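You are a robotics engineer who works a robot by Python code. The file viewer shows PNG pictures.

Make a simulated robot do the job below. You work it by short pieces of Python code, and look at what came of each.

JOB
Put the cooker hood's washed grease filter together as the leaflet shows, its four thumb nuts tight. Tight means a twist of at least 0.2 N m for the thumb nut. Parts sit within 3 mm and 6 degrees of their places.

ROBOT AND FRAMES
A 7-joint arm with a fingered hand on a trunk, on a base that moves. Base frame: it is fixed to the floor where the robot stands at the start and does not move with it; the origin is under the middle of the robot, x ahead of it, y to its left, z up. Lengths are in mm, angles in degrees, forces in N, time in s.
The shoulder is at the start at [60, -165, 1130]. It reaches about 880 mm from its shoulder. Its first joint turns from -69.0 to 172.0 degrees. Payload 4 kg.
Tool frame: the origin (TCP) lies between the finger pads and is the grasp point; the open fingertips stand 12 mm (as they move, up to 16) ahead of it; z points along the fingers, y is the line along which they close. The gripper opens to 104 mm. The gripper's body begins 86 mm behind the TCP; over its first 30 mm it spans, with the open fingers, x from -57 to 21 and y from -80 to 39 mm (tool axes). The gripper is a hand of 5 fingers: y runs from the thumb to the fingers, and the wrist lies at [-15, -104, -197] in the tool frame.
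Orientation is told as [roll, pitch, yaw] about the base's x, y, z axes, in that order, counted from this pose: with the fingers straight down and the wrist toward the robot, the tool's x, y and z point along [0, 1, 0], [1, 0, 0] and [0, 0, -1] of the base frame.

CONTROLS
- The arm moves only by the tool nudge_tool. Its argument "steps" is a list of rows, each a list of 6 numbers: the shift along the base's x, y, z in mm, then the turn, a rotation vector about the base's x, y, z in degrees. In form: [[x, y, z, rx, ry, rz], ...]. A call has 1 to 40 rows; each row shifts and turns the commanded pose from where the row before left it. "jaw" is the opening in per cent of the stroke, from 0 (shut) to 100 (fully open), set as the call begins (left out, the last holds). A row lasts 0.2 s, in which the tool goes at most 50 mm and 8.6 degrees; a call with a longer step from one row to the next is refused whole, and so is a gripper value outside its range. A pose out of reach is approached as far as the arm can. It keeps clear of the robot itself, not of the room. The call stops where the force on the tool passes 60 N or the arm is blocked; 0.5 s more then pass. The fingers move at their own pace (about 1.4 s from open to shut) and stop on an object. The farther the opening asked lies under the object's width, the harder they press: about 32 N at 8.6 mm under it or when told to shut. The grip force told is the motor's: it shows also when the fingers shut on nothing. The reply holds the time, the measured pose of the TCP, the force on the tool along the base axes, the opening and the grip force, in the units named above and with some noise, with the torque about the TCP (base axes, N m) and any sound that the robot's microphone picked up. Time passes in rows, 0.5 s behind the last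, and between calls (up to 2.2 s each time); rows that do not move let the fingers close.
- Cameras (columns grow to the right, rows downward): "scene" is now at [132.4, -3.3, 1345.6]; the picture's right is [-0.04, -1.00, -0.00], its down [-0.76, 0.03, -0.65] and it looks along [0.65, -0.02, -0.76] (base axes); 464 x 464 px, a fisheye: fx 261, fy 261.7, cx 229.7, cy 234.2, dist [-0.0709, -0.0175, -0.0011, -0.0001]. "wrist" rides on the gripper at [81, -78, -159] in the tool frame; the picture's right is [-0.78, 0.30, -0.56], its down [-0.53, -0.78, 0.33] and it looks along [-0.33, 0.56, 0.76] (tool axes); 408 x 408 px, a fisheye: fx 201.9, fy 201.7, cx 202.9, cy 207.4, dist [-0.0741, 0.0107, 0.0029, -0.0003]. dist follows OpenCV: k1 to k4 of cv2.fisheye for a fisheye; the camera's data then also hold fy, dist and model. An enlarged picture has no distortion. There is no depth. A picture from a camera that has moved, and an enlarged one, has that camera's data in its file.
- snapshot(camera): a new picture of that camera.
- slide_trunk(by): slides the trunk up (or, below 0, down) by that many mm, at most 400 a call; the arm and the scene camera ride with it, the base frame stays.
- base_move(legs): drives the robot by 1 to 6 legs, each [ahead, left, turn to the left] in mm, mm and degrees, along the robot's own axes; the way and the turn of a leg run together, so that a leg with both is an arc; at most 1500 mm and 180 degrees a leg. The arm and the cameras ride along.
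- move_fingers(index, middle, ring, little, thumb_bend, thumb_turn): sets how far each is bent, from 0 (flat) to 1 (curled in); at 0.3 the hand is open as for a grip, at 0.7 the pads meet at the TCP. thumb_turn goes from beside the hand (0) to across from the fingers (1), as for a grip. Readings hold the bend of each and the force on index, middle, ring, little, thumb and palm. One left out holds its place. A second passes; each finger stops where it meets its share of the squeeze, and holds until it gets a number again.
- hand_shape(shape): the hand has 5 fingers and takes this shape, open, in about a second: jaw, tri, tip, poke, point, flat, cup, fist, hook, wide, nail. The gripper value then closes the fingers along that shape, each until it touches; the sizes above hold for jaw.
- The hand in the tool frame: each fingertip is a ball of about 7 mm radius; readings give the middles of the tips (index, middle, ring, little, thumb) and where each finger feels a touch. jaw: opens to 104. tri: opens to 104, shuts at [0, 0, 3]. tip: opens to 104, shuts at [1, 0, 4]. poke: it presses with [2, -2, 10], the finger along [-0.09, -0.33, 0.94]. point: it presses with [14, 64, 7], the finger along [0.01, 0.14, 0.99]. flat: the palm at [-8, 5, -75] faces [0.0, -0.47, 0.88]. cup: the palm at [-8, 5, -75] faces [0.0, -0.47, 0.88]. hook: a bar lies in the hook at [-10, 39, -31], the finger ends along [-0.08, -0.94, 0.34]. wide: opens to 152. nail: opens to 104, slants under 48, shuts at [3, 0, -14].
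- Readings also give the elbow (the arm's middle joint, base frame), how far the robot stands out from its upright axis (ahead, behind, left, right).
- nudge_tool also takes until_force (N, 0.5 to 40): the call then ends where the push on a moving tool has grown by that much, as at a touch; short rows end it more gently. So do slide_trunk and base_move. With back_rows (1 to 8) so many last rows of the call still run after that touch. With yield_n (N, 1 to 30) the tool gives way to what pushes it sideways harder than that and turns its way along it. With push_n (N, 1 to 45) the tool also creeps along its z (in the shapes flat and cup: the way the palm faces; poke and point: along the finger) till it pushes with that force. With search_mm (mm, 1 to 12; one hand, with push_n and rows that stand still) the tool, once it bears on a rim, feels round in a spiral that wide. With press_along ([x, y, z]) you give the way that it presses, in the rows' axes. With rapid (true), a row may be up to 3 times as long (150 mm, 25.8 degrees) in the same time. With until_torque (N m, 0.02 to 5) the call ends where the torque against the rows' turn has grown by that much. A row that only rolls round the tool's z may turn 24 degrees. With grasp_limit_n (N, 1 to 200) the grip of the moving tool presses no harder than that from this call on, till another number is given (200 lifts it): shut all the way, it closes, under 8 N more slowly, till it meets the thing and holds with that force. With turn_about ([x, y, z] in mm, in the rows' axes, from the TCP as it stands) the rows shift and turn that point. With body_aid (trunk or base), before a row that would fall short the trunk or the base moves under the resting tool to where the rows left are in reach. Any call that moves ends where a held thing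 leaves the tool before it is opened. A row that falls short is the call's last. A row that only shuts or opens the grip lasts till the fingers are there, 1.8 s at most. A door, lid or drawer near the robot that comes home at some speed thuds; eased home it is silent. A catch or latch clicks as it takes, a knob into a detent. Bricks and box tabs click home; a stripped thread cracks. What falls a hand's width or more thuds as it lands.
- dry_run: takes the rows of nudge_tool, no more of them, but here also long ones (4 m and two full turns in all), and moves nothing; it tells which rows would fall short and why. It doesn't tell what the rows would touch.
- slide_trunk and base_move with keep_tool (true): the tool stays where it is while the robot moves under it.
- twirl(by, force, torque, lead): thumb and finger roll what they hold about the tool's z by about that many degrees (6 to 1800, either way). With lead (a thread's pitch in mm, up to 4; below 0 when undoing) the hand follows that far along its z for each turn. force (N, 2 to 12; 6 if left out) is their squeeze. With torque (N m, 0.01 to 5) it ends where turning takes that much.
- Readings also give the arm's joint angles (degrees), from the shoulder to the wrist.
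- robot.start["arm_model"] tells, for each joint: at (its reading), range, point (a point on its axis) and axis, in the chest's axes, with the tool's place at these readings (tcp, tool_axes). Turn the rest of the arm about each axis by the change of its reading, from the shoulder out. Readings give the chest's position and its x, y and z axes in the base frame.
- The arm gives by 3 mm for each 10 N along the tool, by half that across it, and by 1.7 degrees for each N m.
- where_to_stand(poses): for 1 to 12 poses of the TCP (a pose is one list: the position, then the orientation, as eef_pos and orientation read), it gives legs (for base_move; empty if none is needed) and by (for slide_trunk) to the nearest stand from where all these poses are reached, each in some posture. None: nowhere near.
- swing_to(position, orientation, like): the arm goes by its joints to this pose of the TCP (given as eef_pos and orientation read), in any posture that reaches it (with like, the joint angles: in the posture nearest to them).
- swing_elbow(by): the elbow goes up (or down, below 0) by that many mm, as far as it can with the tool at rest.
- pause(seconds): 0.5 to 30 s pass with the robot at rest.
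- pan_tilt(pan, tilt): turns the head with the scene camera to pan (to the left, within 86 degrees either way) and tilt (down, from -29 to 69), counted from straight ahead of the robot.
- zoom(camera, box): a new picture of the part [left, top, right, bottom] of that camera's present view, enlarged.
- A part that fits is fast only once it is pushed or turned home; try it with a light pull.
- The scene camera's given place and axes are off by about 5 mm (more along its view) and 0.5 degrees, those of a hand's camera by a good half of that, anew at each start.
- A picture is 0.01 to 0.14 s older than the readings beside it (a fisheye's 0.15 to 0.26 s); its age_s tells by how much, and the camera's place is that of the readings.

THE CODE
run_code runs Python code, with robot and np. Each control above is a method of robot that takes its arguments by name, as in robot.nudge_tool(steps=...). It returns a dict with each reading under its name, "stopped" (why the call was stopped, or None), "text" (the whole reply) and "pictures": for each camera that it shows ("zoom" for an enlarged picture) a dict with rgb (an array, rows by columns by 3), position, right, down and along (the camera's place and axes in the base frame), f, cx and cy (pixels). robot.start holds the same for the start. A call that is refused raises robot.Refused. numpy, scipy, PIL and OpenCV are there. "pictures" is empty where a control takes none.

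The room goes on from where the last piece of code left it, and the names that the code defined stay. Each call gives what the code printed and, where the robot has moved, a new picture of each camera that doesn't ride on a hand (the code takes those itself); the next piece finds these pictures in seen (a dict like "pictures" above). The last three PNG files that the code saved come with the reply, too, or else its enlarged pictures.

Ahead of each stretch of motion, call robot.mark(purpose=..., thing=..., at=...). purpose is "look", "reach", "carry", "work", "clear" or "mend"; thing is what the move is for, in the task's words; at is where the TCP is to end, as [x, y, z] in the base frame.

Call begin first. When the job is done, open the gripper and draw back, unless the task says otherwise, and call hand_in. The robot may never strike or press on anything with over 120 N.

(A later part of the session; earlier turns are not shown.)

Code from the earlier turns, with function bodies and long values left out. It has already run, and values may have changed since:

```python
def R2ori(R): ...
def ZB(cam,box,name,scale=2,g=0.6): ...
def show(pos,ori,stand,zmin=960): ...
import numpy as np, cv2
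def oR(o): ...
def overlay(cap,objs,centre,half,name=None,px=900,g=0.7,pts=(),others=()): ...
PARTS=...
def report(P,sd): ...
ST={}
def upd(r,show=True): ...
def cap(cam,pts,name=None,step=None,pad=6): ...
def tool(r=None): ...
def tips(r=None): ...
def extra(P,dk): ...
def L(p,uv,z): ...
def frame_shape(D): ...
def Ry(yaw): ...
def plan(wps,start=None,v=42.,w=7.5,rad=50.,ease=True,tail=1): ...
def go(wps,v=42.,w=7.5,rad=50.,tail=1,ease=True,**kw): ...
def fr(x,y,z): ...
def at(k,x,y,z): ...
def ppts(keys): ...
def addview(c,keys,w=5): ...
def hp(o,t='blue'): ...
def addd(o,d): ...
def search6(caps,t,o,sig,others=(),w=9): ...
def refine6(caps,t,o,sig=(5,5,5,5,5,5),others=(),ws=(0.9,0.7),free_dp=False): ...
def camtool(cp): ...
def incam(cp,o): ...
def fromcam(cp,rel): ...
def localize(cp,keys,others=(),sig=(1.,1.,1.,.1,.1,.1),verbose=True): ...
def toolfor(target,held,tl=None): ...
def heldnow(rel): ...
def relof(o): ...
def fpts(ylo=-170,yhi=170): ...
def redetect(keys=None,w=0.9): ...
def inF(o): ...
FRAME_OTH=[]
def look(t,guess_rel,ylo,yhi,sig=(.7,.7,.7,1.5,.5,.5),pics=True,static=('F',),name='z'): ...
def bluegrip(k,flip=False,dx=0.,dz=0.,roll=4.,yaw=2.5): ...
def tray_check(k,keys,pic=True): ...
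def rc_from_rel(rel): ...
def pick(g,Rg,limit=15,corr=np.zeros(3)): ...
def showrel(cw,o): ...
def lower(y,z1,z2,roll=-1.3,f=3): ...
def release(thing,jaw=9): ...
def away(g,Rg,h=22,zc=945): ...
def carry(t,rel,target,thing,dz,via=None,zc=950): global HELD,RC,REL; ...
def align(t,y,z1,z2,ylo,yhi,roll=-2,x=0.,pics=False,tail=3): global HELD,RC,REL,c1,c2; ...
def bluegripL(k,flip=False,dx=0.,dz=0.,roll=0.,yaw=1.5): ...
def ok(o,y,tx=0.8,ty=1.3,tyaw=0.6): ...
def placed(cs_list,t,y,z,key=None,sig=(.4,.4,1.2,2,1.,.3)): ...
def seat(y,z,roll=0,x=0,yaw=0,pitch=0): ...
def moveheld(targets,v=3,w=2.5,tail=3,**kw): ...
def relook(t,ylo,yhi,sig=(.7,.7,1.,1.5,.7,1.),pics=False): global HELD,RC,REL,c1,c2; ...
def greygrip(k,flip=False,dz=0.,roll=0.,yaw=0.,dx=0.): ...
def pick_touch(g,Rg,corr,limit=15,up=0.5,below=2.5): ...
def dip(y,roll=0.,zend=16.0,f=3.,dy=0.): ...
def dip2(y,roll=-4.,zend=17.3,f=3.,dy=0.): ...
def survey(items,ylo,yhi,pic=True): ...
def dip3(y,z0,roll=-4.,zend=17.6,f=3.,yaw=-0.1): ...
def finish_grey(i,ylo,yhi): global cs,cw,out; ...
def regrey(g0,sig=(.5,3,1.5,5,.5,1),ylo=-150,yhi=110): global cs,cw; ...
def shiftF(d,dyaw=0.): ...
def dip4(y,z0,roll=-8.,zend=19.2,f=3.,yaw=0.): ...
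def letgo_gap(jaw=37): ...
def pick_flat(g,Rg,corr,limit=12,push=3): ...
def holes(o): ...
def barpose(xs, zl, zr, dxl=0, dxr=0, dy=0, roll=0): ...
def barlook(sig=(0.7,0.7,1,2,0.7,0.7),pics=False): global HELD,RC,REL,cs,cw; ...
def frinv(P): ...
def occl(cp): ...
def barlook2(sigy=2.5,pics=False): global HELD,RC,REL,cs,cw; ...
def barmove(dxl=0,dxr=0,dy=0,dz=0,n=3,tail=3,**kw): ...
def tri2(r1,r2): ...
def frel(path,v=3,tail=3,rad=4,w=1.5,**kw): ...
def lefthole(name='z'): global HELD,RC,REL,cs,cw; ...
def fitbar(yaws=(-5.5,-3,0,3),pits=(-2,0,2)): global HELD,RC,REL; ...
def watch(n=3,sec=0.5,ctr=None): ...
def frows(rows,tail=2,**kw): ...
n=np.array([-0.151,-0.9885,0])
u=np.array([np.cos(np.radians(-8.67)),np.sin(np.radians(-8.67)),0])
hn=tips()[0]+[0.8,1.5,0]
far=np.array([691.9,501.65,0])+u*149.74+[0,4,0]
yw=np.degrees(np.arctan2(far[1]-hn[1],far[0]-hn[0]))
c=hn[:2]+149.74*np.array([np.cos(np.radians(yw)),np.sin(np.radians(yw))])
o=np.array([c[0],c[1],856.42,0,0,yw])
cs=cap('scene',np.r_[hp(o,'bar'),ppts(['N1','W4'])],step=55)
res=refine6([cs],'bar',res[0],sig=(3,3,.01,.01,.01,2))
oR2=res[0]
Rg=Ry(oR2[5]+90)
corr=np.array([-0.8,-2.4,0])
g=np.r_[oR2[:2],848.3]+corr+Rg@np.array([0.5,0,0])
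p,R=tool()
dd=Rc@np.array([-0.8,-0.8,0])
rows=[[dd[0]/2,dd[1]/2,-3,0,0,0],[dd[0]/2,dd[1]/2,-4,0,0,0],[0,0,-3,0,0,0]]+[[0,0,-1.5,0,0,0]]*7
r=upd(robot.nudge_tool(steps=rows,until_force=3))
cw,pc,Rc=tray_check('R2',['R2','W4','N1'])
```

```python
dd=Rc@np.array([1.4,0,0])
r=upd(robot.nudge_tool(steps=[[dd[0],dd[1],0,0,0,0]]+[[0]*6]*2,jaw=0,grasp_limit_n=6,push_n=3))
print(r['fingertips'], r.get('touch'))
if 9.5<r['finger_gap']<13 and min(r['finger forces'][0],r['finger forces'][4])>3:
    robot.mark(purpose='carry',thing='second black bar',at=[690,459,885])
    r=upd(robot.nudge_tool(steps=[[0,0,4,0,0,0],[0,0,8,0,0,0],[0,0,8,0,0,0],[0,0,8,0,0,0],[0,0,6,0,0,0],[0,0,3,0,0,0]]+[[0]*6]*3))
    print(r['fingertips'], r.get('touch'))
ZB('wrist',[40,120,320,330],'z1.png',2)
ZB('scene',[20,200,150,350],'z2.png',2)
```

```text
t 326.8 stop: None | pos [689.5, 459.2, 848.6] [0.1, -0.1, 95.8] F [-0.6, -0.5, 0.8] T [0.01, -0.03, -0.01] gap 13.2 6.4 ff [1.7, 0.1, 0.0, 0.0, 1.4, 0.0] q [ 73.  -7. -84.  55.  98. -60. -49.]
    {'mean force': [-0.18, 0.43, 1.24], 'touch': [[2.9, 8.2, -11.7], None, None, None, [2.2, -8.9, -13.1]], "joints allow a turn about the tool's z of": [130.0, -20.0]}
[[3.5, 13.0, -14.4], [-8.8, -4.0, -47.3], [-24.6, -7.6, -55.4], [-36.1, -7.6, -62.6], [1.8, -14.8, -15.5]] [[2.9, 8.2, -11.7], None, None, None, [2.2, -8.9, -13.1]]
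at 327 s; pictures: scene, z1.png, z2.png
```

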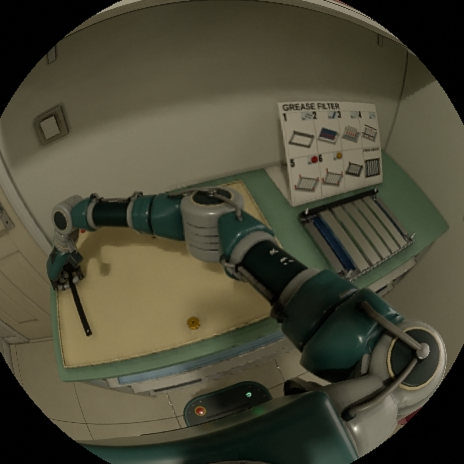

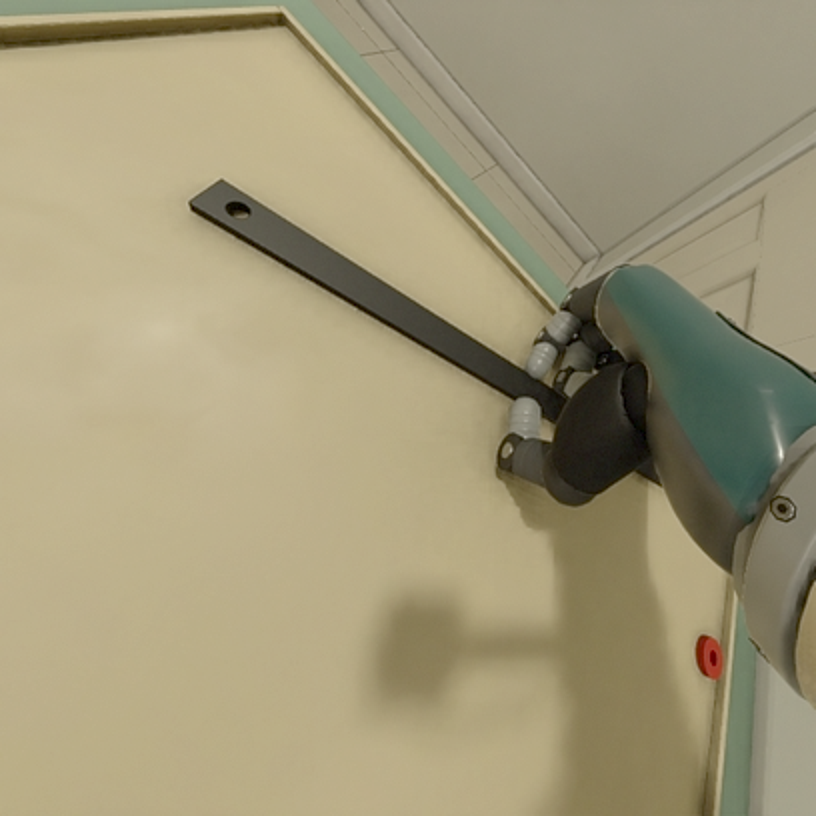

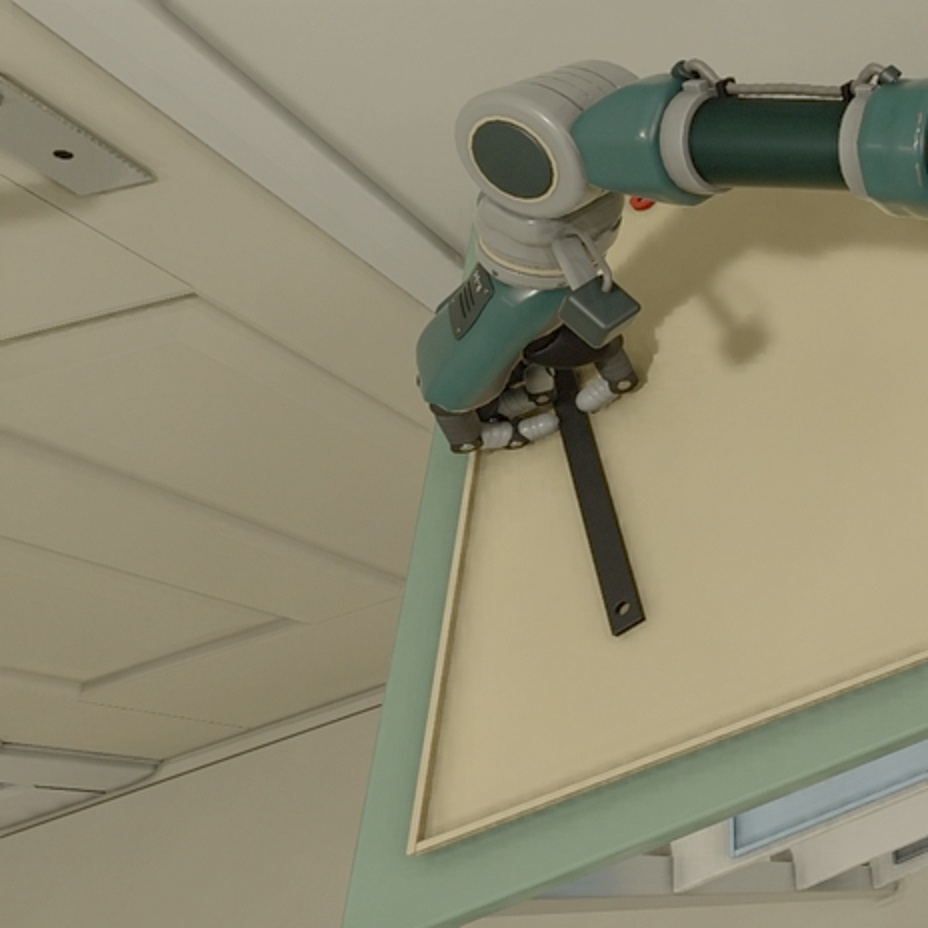

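```python
r=upd(robot.nudge_tool(steps=[[0]*6]*4,push_n=3))
print(r['fingertips'], r.get('touch'))
if 8<r['finger_gap']<14 and min(r['finger forces'][0],r['finger forces'][4])>3:
    robot.mark(purpose='carry',thing='second black bar',at=[690,459,885])
    r=upd(robot.nudge_tool(steps=[[0,0,4,0,0,0],[0,0,8,0,0,0],[0,0,8,0,0,0],[0,0,8,0,0,0],[0,0,6,0,0,0],[0,0,3,0,0,0]]+[[0]*6]*3))
    print(r['fingertips'], r.get('touch'))
ZB('wrist',[40,120,320,330],'z1.png',2)
ZB('scene',[20,200,150,350],'z2.png',2)
```

```text
t 327.9 stop: None | pos [689.3, 459.3, 848.4] [0.1, -0.1, 95.8] F [0.1, 0.0, 3.1] T [0.04, 0.02, -0.02] gap 11.3 5.7 ff [7.4, 0.1, 0.0, 0.1, 6.6, 0.1] q [ 73.  -7. -84.  55.  98. -60. -49.]
    {'mean force': [0.36, 0.2, 3.12], 'touch': [[1.9, 7.8, -9.1], None, None, None, [1.3, -8.8, -10.0]], "joints allow a turn about the tool's z of": [130.0, -20.0]}
[[3.7, 12.3, -14.1], [-8.1, -3.9, -56.5], [-25.3, -5.9, -63.6], [-35.6, -7.4, -69.2], [2.9, -14.4, -15.1]] [[1.9, 7.8, -9.1], None, None, None, [1.3, -8.8, -10.0]]
t 329.8 stop: None | pos [688.4, 459.1, 884.3] [0.1, -0.1, 95.8] F [-0.3, -0.4, -0.6] T [0.01, -0.02, 0.02] gap 11.1 5.8 ff [5.1, 0.0, 0.1, 0.0, 5.0, 0.0] q [ 76.  -6. -82.  58.  99. -62. -46.]
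    {'mean force': [0.1, -0.17, -0.82], 'touch': [[2.3, 7.8, -10.0], None, None, None, [1.1, -9.2, -9.8]], "joints allow a turn about the tool's z of": [130.0, -30.0]}
[[4.2, 11.8, -12.8], [-7.4, -3.0, -58.7], [-24.9, -4.5, -65.4], [-37.6, -4.6, -71.0], [2.9, -14.4, -15.1]] [[2.3, 7.8, -10.0], None, None, None, [1.1, -9.2, -9.8]]
at 330 s; pictures: scene, z1.png, z2.png
```

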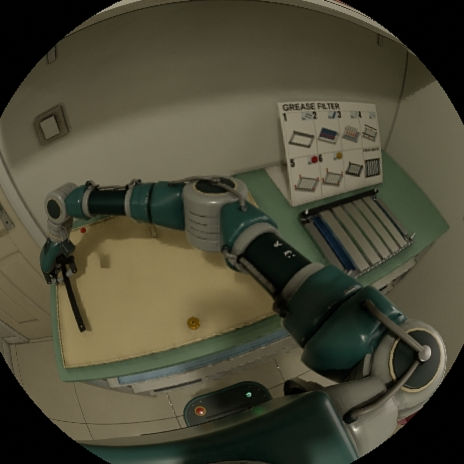

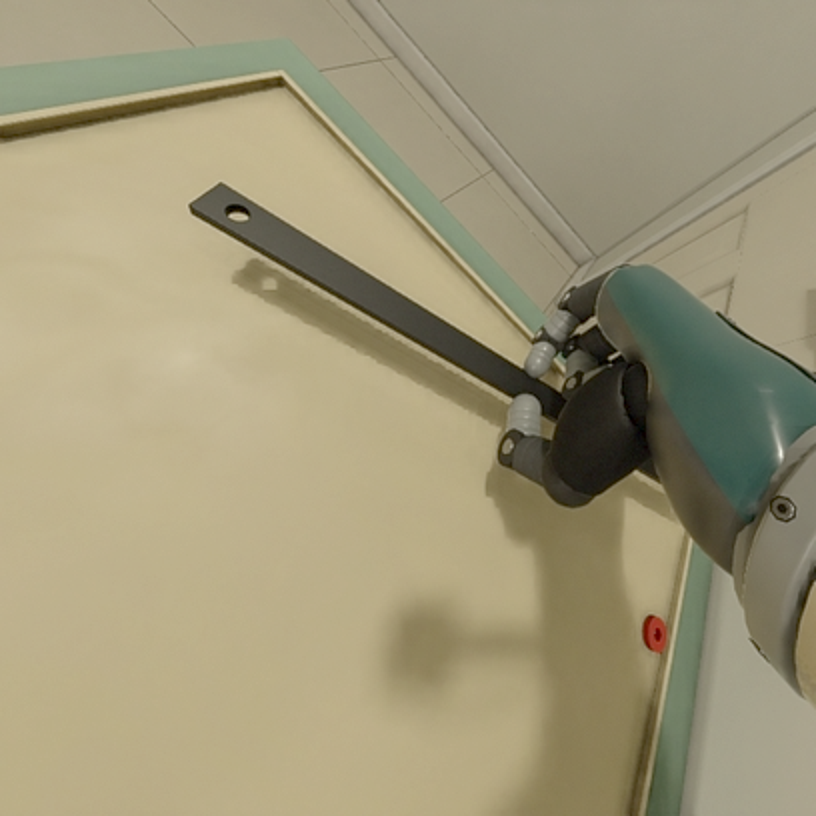

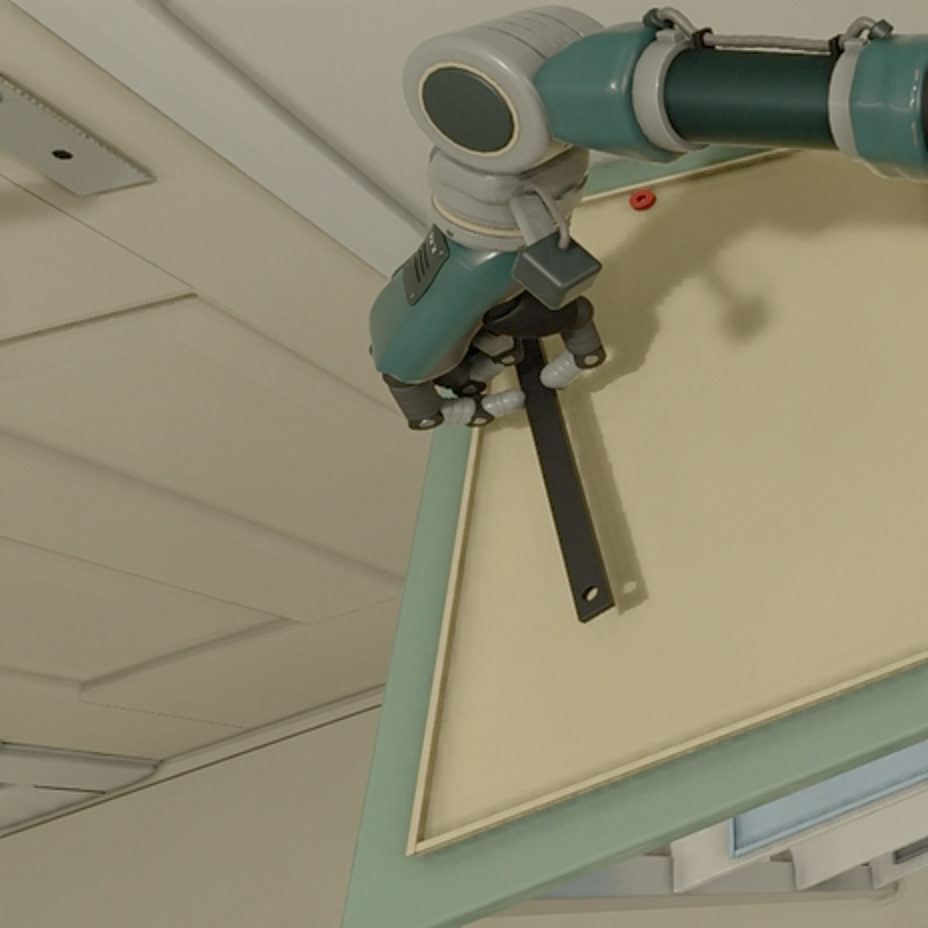

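```python
o0=np.r_[oR2[:2]+[-1,0],892,0,0,oR2[5]]
P=np.r_[hp(o0,'bar'),ppts(['N1','W4'])]
cs=cap('scene',P,step=55); cw=cap('wrist',P,step=70)
localize(cs,['N1','W4']); localize(cw,['N1','W4'],sig=(2,2,2,.1,.1,.1))
res=search6([cs,cw],'bar',o0,(2,2,2,4,1.5,1),w=12); res=refine6([cs,cw],'bar',res[0]); print(res)
HELD=res[0]; RC=incam(cw,HELD); REL=relof(HELD); print(RC[0],REL[0])
overlay(cw,[('bar',HELD)],HELD[:3]+[-80,-8,0],(110,70),'z1.png',900)
tg=barpose(-102.35,62,80); print(inF(tg))
pT,RT=toolfor(tg,HELD); print(pT,R2ori(RT))
hs=[(np.array([672,430,935,0,0,-4.]),25),(np.array([590,230,955,0,-1,-45.]),60),(np.array([490,-20,958,0,-2,-85.]),60),(np.r_[tg[:2]+[25,60],950,0,-3.3,-97.4],25)]
wps=[toolfor(h,HELD)+(rr,) for h,rr in hs]+[(pT,RT)]
rows=plan(wps,v=32,w=5,tail=3); print(len(rows))
p2,R2=toolfor(barpose(-102.35,30,30),HELD)
print(robot.dry_run(steps=plan(wps+[(p2,R2)],v=40,w=7,tail=0))['text'])
```

```text
loc scene shift [-0.24 -0.03 -0.  ] rot [-0.01 -0.   -0.  ] n 76 / 76 med 0.1
loc wrist shift [-0.29  1.05  0.02] rot [ 0.01 -0.   -0.  ] n 28 / 28 med 0.04
(array([690.29, 462.63, 886.24,   1.05,   0.67,   6.81]), array([0.11, 0.42, 0.94, 0.73, 0.36, 0.15]), [(88, 164, 0.09), (79, 159, 0.16)])
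[  1.14  33.28 193.45] [-2.23  3.32 -1.94]
[-102.35    0.27   71.      0.     -3.45  -90.  ]
[ 348.13 -304.94  920.96] [-4.03  0.87 -8.45]
34
would fall short: row 14, 15, 16 (row 14: joint 4 at its end (1 is at the shoulder); short by 39.0 mm and 6.0 degrees; another posture of the arm reaches the last pose; with body_aid the robot looks for a place from which the rows are in reach)
fingertips at the last pose, as now bent (base frame): [[362.0, -303.0, 893.0], [346.0, -312.0, 939.0], [342.0, -328.0, 946.0], [340.0, -340.0, 951.0], [336.0, -300.0, 895.0]]
at 330 s; pictures: scene, z1.png
```

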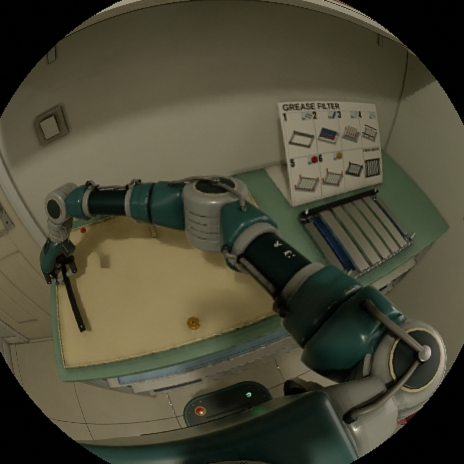

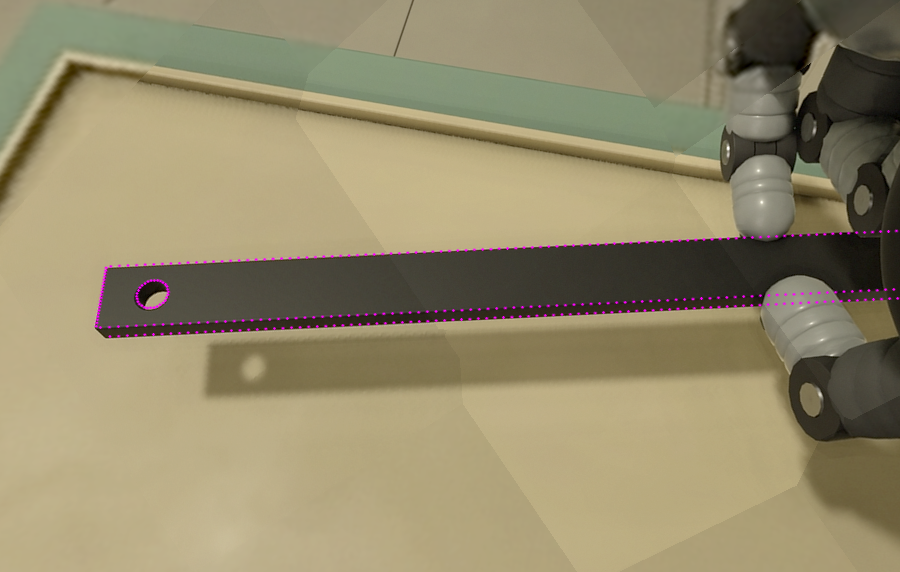

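```python
def fitbar_prior(cs,cw,o,incam_p,sig=0.4):
    """slide the pose along the weak direction so that the bar's middle is at its known distance from the wrist camera"""
    best=None
    for k in range(3):
        q=incam(cw,o); d=fromcam(cw,(np.array(incam_p),q[1]))[:3]-o[:3]
        L=o[:3]+oR(o)@[-149.7,0,0]; c=o[:3]+d; ax=(c-L)/np.linalg.norm(c-L)
        o=np.r_[c,o[3],-np.degrees(np.arcsin(ax[2])),np.degrees(np.arctan2(ax[1],ax[0]))]
        res=refine6([cs,cw],'bar',o,sig=(.1,.1,.1,3,2,2)); o=res[0]
    return res
res=fitbar_prior(cs,cw,HELD,(1.6,33.8,188.4)); print(res)
HELD=res[0]; RC=incam(cw,HELD); REL=relof(HELD); print(RC[0],REL[0])
pT,RT=toolfor(tg,HELD); print(pT,R2ori(RT))
hs=[(np.array([675,430,935,0,0,-3.]),25),(np.array([605,220,955,0,-1,-40.]),60),(np.array([570,-10,958,0,-2,-75.]),70),(np.array([490,-215,958,0,-3,-95.]),60),(np.r_[tg[:2]+[25,15],948,0,-3.3,-97.4],20)]
wps=[toolfor(h,HELD)+(rr,) for h,rr in hs]+[(pT,RT)]
rows=plan(wps,v=32,w=5,tail=3); print(len(rows))
p2,R2=toolfor(barpose(-102.35,30,30),HELD)
print(robot.dry_run(steps=plan(wps+[(p2,R2)],v=32,w=5,tail=0)[:40])['text'])
```

```text
(array([689.41, 459.83, 890.36,  -1.32,  -1.71,   5.42]), array([0.08, 0.08, 0.09, 0.7 , 0.09, 0.06]), [(75, 164, 0.19), (80, 159, 0.19)])
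[  1.75  33.39 188.44] [-1.07  0.64 -6.06]
[ 350.77 -306.55  916.9 ] [-1.64 -1.4  -6.93]
34
every row is in reach
fingertips at the last pose, as now bent (base frame): [[363.0, -304.0, 889.0], [346.0, -316.0, 934.0], [341.0, -332.0, 941.0], [340.0, -344.0, 945.0], [337.0, -302.0, 890.0]]
at 330 s; pictures: scene
```

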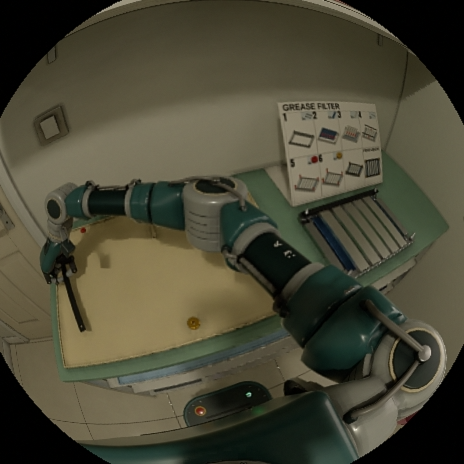

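```python
tg=barpose(-102.35,75,93); pT,RT=toolfor(tg,HELD)
hs[-1]=(np.r_[tg[:2]+[30,20],955,0,-3.3,-97.4],20)
wps=[toolfor(h,HELD)+(rr,) for h,rr in hs]+[(pT,RT)]
robot.mark(purpose='carry',thing='second black bar',at=np.round(p2,1).tolist())
r=go(wps,v=32,w=5,tail=3)
print(r['fingertips'],r.get('touch'))
ZB('wrist',[20,90,340,330],'z3.png',2)
ZB('scene',[300,190,450,340],'z4.png',2)
```

```text
t 337.3 stop: None | pos [350.0, -306.1, 929.7] [-1.8, -1.1, -7.3] F [-0.9, 0.3, -1.2] T [-0.02, -0.03, -0.06] gap 10.8 6.3 ff [5.6, 0.0, 0.1, 0.0, 5.7, 0.1] q [ 85. 129. -96. 115.  99. -43. -20.]
    {'mean force': [0.22, -0.09, -0.78], 'touch': [[-0.9, 5.3, -7.6], None, None, None, [-1.1, -9.8, -6.6]], "joints allow a turn about the tool's z of": [160.0, -170.0]}
[[2.6, 12.0, -13.8], [-7.4, -3.0, -58.7], [-25.0, -4.4, -66.4], [-37.6, -4.6, -71.0], [3.4, -14.7, -13.3]] [[-0.9, 5.3, -7.6], None, None, None, [-1.1, -9.8, -6.6]]
at 337 s; pictures: scene, z3.png, z4.png
```

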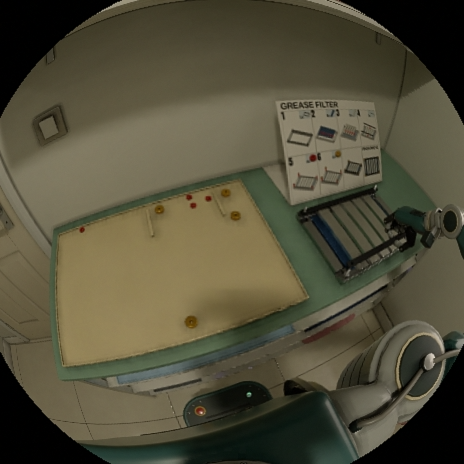

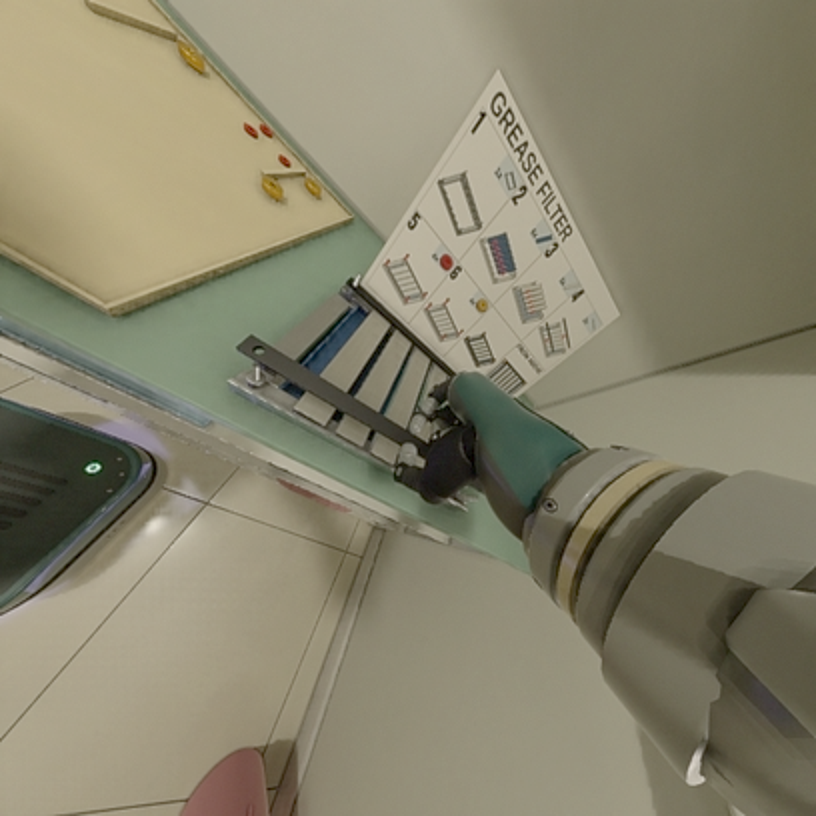

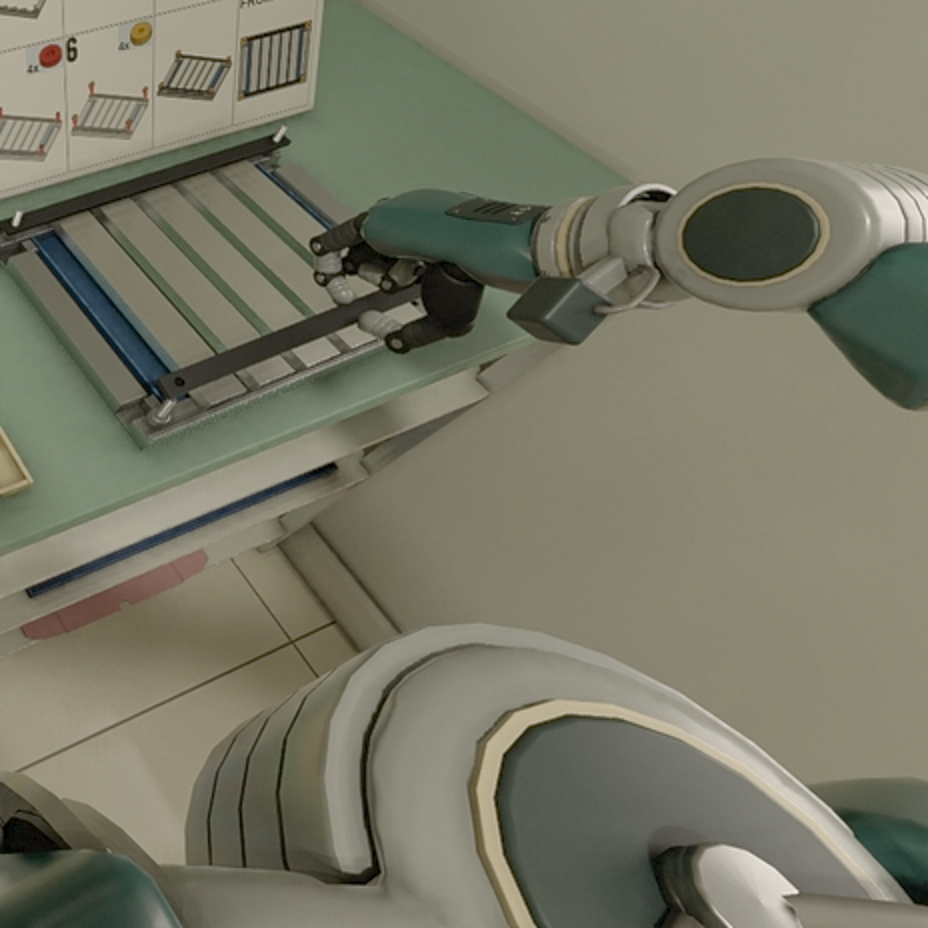

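```python
print(FRAME_OTH[-1], len(FRAME_OTH))
FRAME_OTH.append(('bar',seat(0,28.4,x=102.35,yaw=-90)))
def caps_bar():
    global cw,cs
    o0=heldnow(REL)
    os_=[o0+[0,0,0,0,a,b] for a in(-7,3) for b in(-6,0,4)]
    P=np.concatenate([hp(x,'bar') for x in os_]+[fpts(-170,170)])
    cw=cap('wrist',P,step=65); cs=cap('scene',P,step=55)
    localize(cw,['F'],others=FRAME_OTH,sig=(2,2,2,.1,.1,.1)); localize(cs,['F'],others=FRAME_OTH)
caps_bar()
fitbar(yaws=(-3,0,3),pits=(-7,-4.5,-2,0))
```

```text
('grey', array([ 465.1 , -230.01,  868.94,   -0.53,    0.07,   -7.56])) 11
loc wrist shift [1.63 0.01 1.04] rot [-0.05  0.06 -0.05] n 205 / 222 med 0.12
loc scene shift [ 0.9   0.1  -1.04] rot [-0.03  0.08 -0.05] n 293 / 355 med 0.13
held [-103.83    1.4    85.06   12.72   -7.62  -92.41] (array([0.1 , 0.15, 0.61, 0.98, 0.24, 0.06]), [(95, 164, 0.17), (80, 159, 0.09)]) scores [0.71 0.7  0.69 0.69]
holes (dx,dy,z) left,right [[4.76, -0.05, 65.21], [-7.72, 2.86, 104.92]] incam [  3.17  34.93 188.55]
at 337 s; pictures: z1.png, z2.png
```

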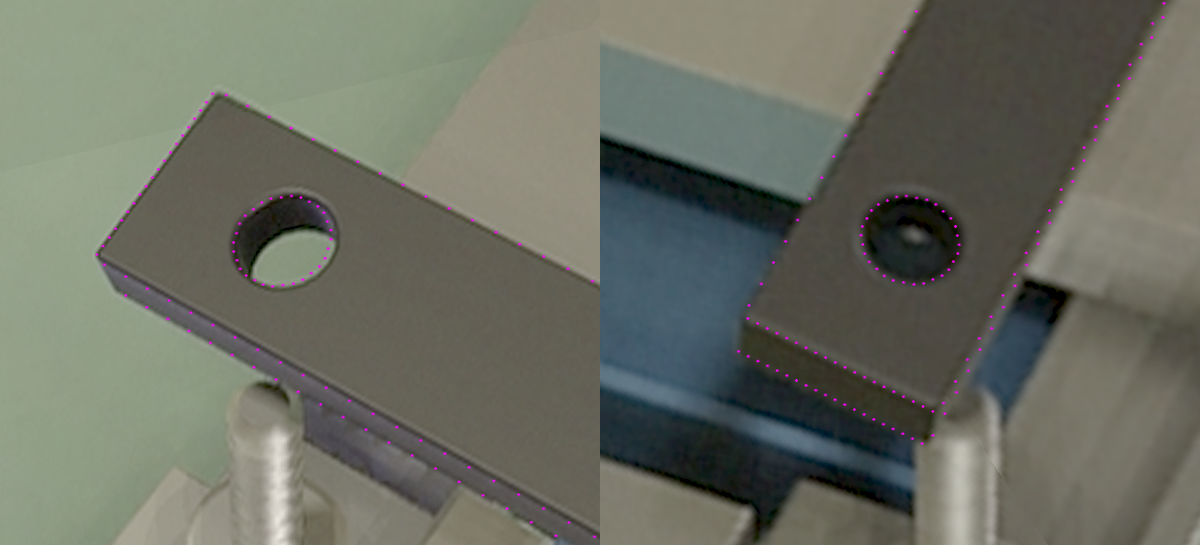

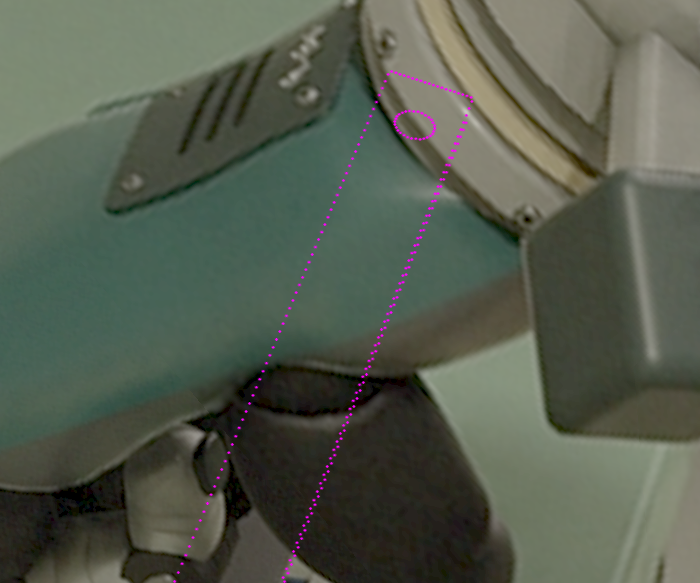

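```python
out=[]
for rl in(-4,2,8,14):
    o=HELD.copy(); o[3]=rl
    res=search6([cs,cw],'bar',o,(.7,.7,1,2,.7,.5),w=8); sc=res[1]
    res=refine6([cs,cw],'bar',res[0],ws=(1.5,1,.7)); out.append(res[0]); print(rl,round(sc,2),inF(res[0]),res[2],holes(res[0]).tolist(),incam(cw,res[0])[0])
o=out[2]
overlay(cw,[('bar',o)],o[:3]+oR(o)@[-135,0,0],(32,24),'z1.png',1000,g=0.5)
overlay(cs,[('bar',o)],o[:3]+oR(o)@[-70,0,0],(60,80),'z2.png',800,g=0.5)
overlay(cw,[('bar',o)],o[:3]+oR(o)@[-10,0,3],(32,24),'z3.png',1000,g=0.5)
```

```text
-4 0.76 [-103.84    1.4    85.09   12.98   -7.63  -92.42] [(93, 164, 0.16), (80, 159, 0.1)] [[4.78, -0.05, 65.22], [-7.76, 2.86, 104.97]] [  3.18  34.93 188.53]
2 0.82 [-103.84    1.4    85.09   12.99   -7.63  -92.42] [(93, 164, 0.16), (80, 159, 0.1)] [[4.78, -0.05, 65.22], [-7.76, 2.86, 104.96]] [  3.18  34.93 188.53]
8 0.84 [-103.85    1.4    85.11   13.2    -7.63  -92.44] [(93, 164, 0.16), (80, 159, 0.1)] [[4.81, -0.06, 65.22], [-7.81, 2.87, 105.0]] [  3.19  34.93 188.51]
14 0.84 [-103.82    1.4    85.06   13.75   -7.62  -92.44] [(94, 164, 0.13), (79, 159, 0.11)] [[4.85, -0.06, 65.22], [-7.78, 2.85, 104.91]] [  3.18  34.92 188.57]
at 337 s; pictures: z1.png, z2.png, z3.png
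```

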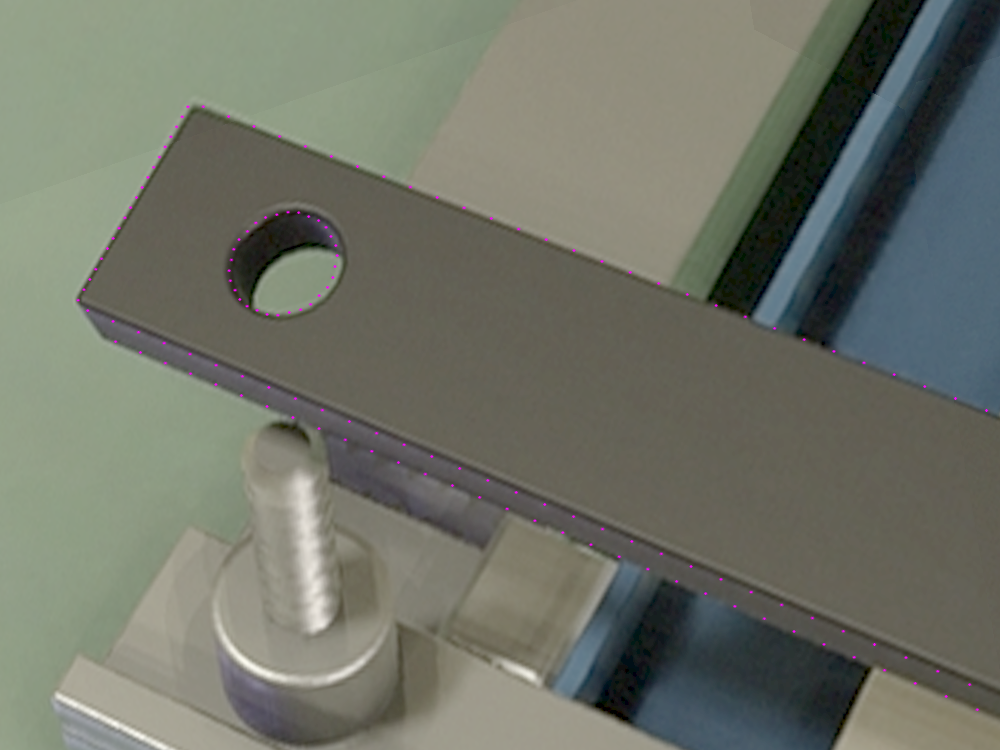

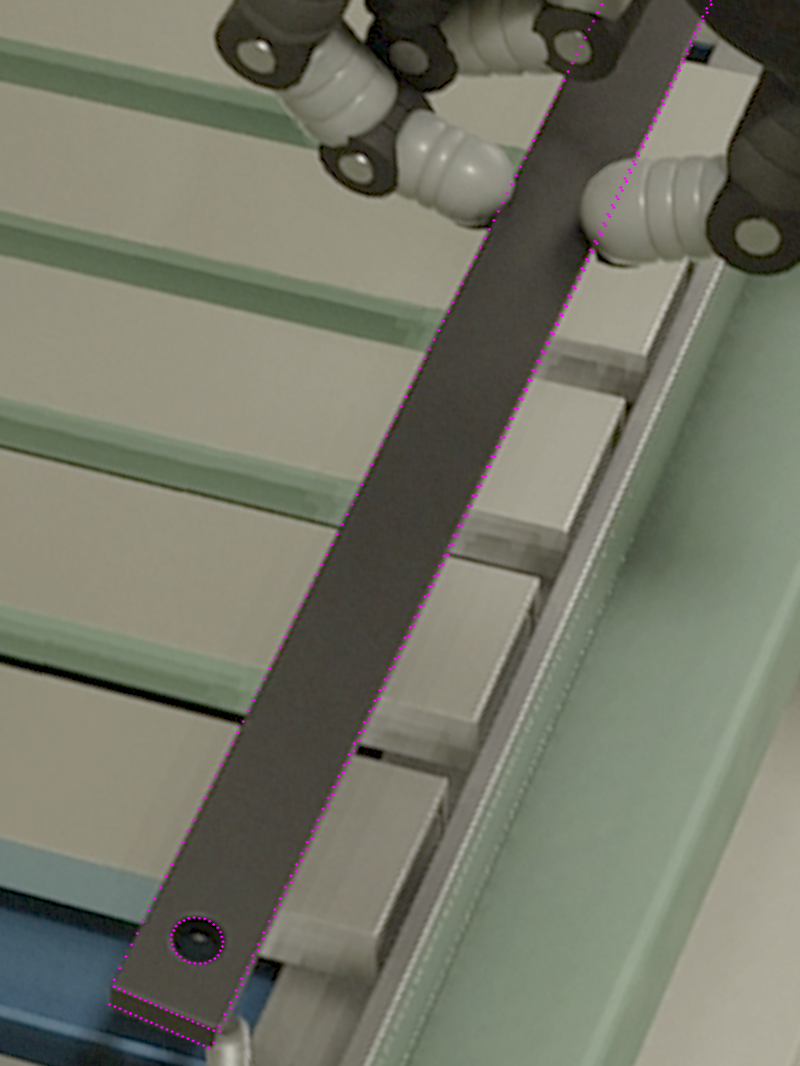

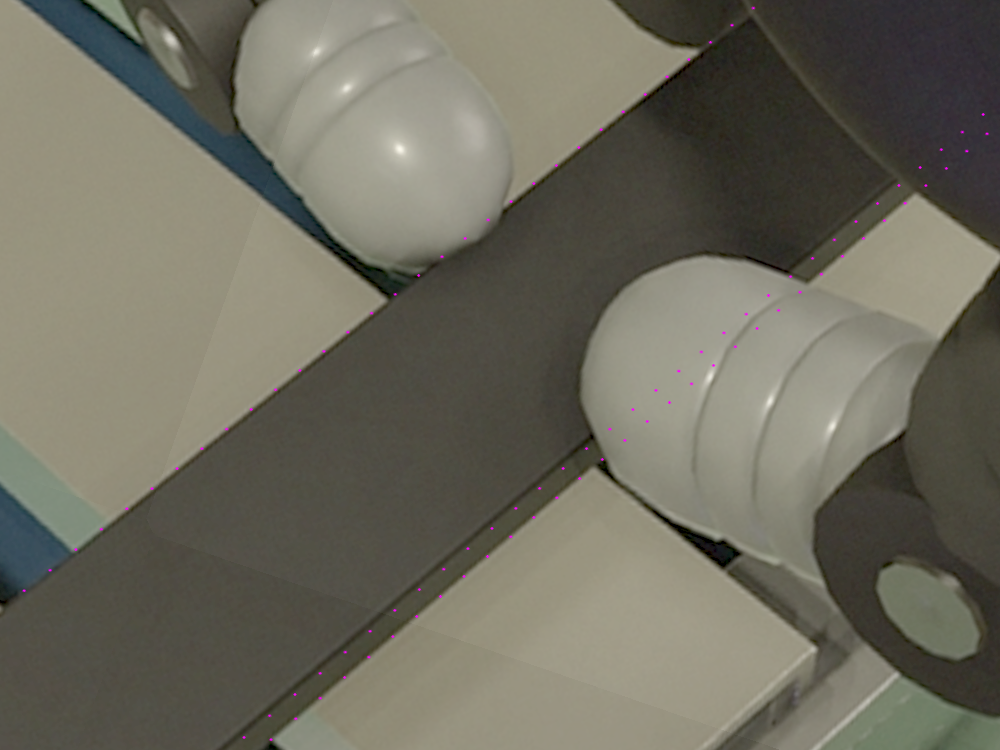

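```python
HELD=out[2].copy(); RC=incam(cw,HELD); REL=relof(HELD)
tg=barpose(-102.35,55.2,76,dy=1.0,roll=5.5); print(holes(tg))
pp,RR=toolfor(tg,HELD); print(pp,R2ori(RR))
p2,R2=toolfor(barpose(-102.35,29,33,roll=5.5),HELD)
print(robot.dry_run(steps=plan([(pp,RR),(p2,R2)],v=4,w=1.5,tail=0))['text'][:80])
moveheld([tg],v=4,w=1.6,tail=3)
print(ST['fingertips'])
caps_bar(); fitbar(yaws=(-3,0,3,5.5),pits=(-4,-2,0))
```

```text
[[-0.    1.   55.2 ]
 [ 0.    1.72 76.  ]]
[ 350.57 -305.73  910.25] [ 2.14  6.41 -5.46]
every row is in reach
fingertips at the last pose, as now bent (base frame): [[3
t 339.2 stop: None | pos [351.0, -305.7, 911.2] [2.1, 6.2, -5.5] F [0.7, 0.4, -0.7] T [-0.04, 0.01, 0.02] gap 10.8 5.9 ff [5.5, 0.0, 0.1, 0.0, 5.6, 0.1] q [ 83. 123. -96. 110. 102. -49. -20.]
    {'mean force': [-0.25, 0.39, -1.16], 'touch': [[-1.1, 7.0, -7.3], None, None, None, [-0.7, -9.1, -7.3]], "joints allow a turn about the tool's z of": [140.0, -130.0]}
[[2.6, 12.0, -13.8], [-7.4, -3.0, -58.7], [-25.0, -4.4, -66.4], [-37.6, -4.6, -71.0], [2.5, -14.8, -15.0]]
loc wrist shift [ 1.57 -0.09  0.72] rot [-0.05  0.04 -0.08] n 182 / 216 med 0.15
loc scene shift [ 0.86  0.11 -0.65] rot [-0.02  0.06 -0.03] n 280 / 331 med 0.13
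held [-100.8     1.02   64.84    1.98   -3.38  -89.67] (array([0.11, 0.31, 1.09, 0.94, 0.4 , 0.12]), [(89, 164, 0.07), (78, 159, 0.06)]) scores [0.8  0.78 0.7  0.68]
holes (dx,dy,z) left,right [[0.68, 0.76, 56.0], [2.41, 1.28, 73.67]] incam [  2.87  35.11 189.75]
at 339 s; pictures: scene, z1.png, z2.png
```

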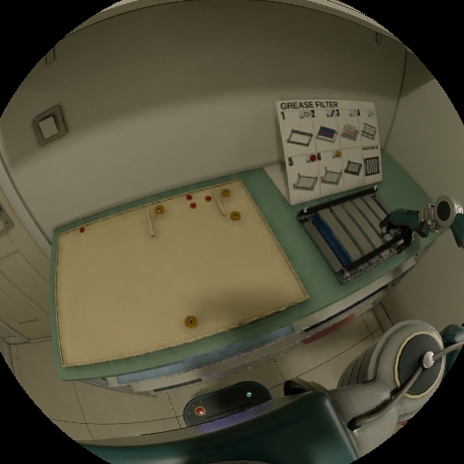

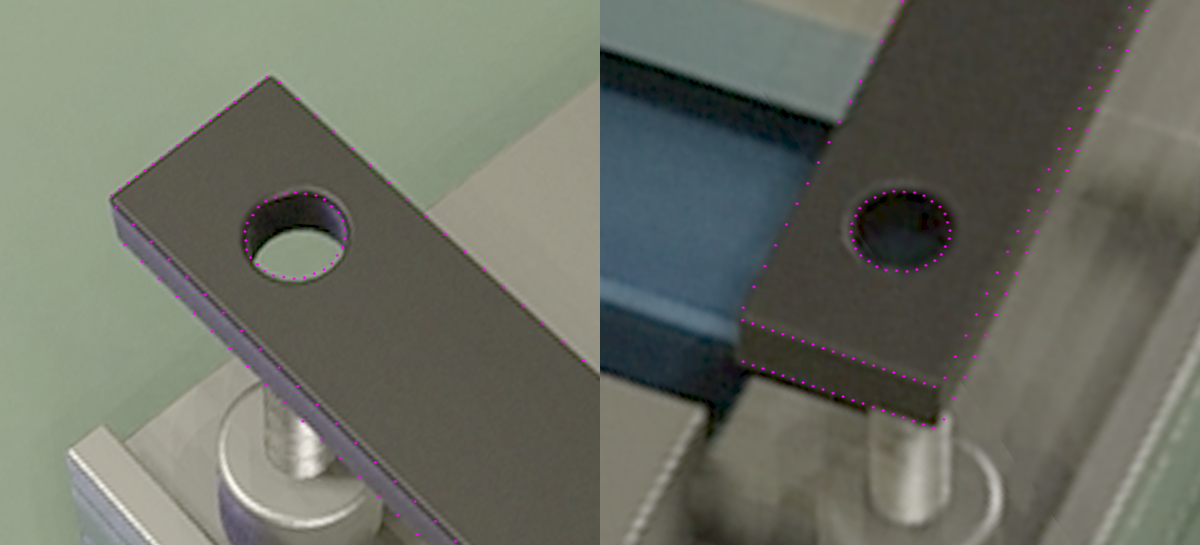

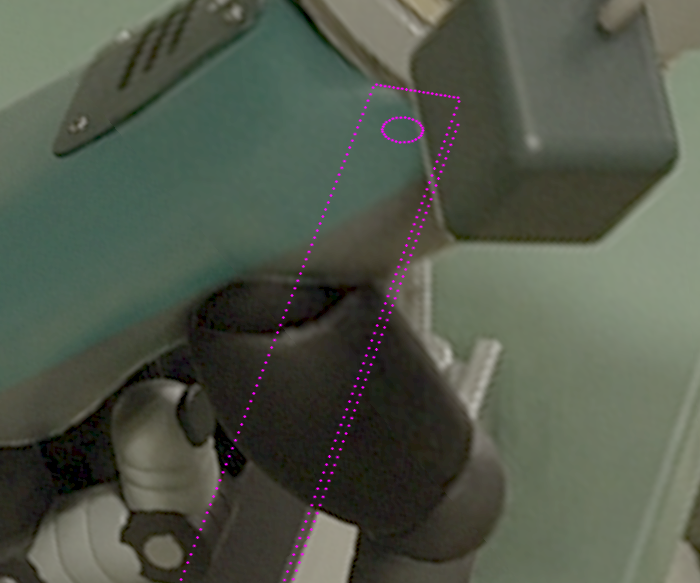

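```python
frows([(-0.7,0,-1.5),(0,0,-2),(0,-0.3,-2),(0,-0.4,-1.5),(0,-0.3,-1.5)],tail=3)
caps_bar(); fitbar(yaws=(-3,0,3,5.5),pits=(-3,-1,1.5))
```

```text
t 340.9 stop: None | pos [351.3, -307.4, 901.4] [2.1, 6.2, -5.5] F [-0.8, 0.8, -1.3] T [0.01, -0.03, -0.04] gap 10.8 6.4 ff [5.5, 0.0, 0.0, 0.0, 5.7, 0.0] q [ 83. 123. -97. 109. 102. -48. -21.]
    {'mean force': [0.09, -0.08, -0.68], 'touch': [[-0.6, 6.8, -8.1], None, None, None, [-1.2, -8.4, -6.7]], "joints allow a turn about the tool's z of": [140.0, -130.0]}
loc wrist shift [1.75 0.37 0.84] rot [-0.01  0.04 -0.02] n 172 / 214 med 0.13
loc scene shift [ 0.64  0.07 -0.42] rot [-0.01  0.04 -0.01] n 267 / 322 med 0.13
held [-102.14    0.3    57.5     0.66   -3.66  -89.82] (array([0.11, 0.35, 1.02, 0.86, 0.38, 0.13]), [(94, 164, 0.11), (79, 159, 0.03)]) scores [0.82 0.81 0.75 0.71]
holes (dx,dy,z) left,right [[-0.26, -0.0, 47.95], [0.68, 0.61, 67.05]] incam [  2.94  35.08 188.96]
at 341 s; pictures: scene, z1.png, z2.png
```

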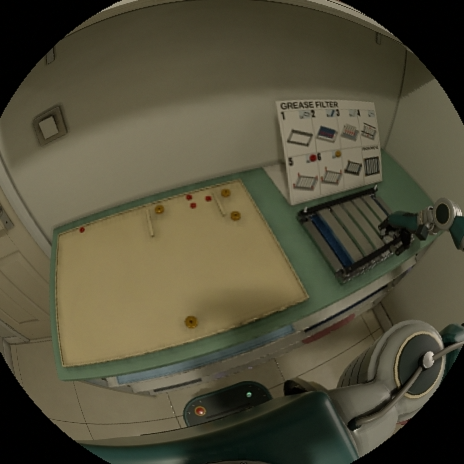

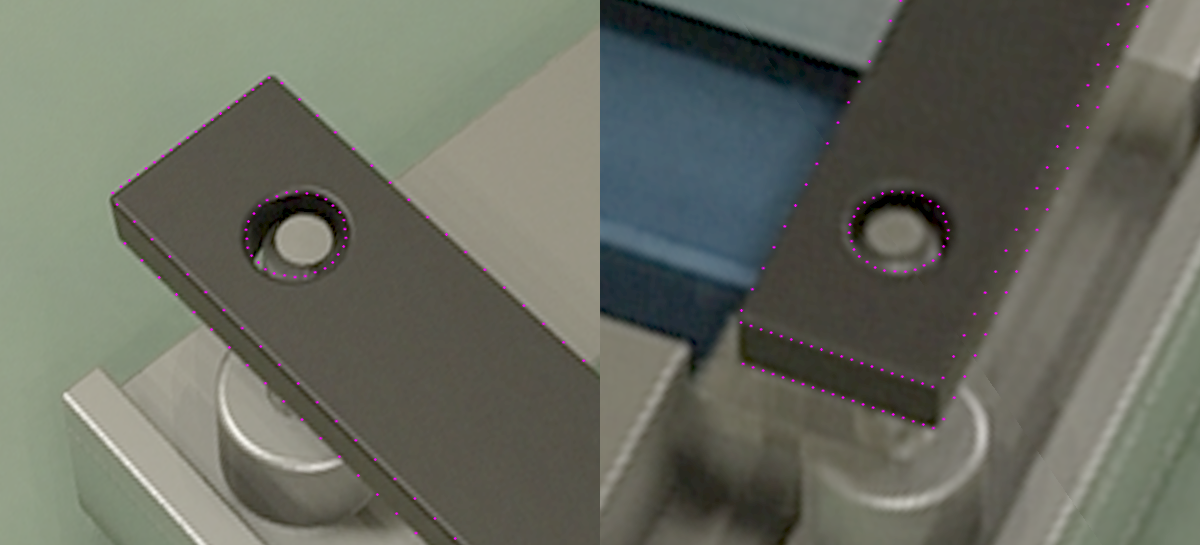

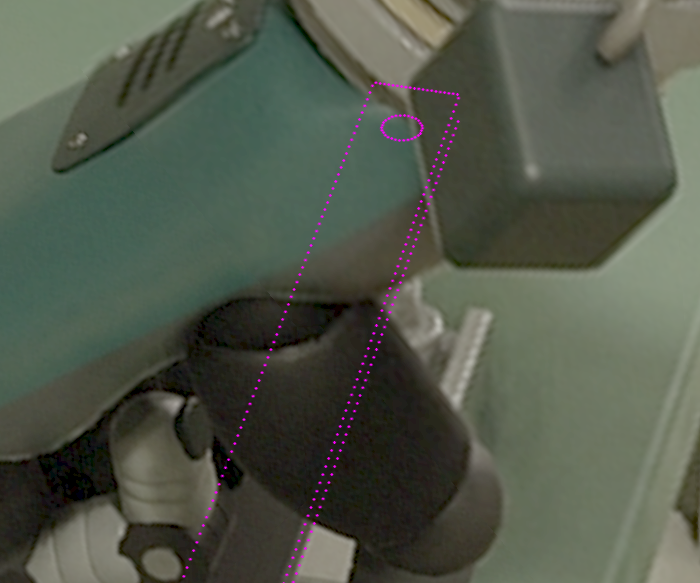

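```python
tg=barpose(-102.35,43,55,dy=0,roll=0.7)
moveheld([tg],v=2.5,w=0.6,tail=3)
caps_bar(); fitbar(yaws=(0,),pits=(-1.5,0,1.5))
```

```text
t 342.6 stop: None | pos [350.1, -307.2, 892.9] [3.4, 6.4, -5.3] F [0.4, 0.1, -1.3] T [0.01, -0.01, -0.04] gap 10.4 5.9 ff [5.7, 0.0, 0.0, 0.0, 5.6, 0.0] q [ 84. 122. -99. 108. 104. -47. -22.]
    {'mean force': [0.4, 0.26, -0.78], 'touch': [[-1.6, 7.2, -8.2], None, None, None, [-1.6, -9.8, -7.0]], "joints allow a turn about the tool's z of": [150.0, -140.0]}
loc wrist shift [2.25 0.31 1.33] rot [-0.04  0.05  0.01] n 169 / 211 med 0.12
loc scene shift [ 0.81  0.06 -0.56] rot [-0.02  0.05 -0.02] n 261 / 313 med 0.13
held [-100.82   -0.65   47.73   -1.22   -1.98  -89.1 ] (array([0.11, 0.36, 0.98, 0.84, 0.36, 0.13]), [(88, 164, 0.09), (78, 159, 0.04)]) scores [0.76 0.76 0.74]
holes (dx,dy,z) left,right [[-0.83, -0.75, 42.56], [3.88, -0.54, 52.89]] incam [  2.91  34.98 190.5 ]
at 343 s; pictures: scene, z1.png, z2.png
```

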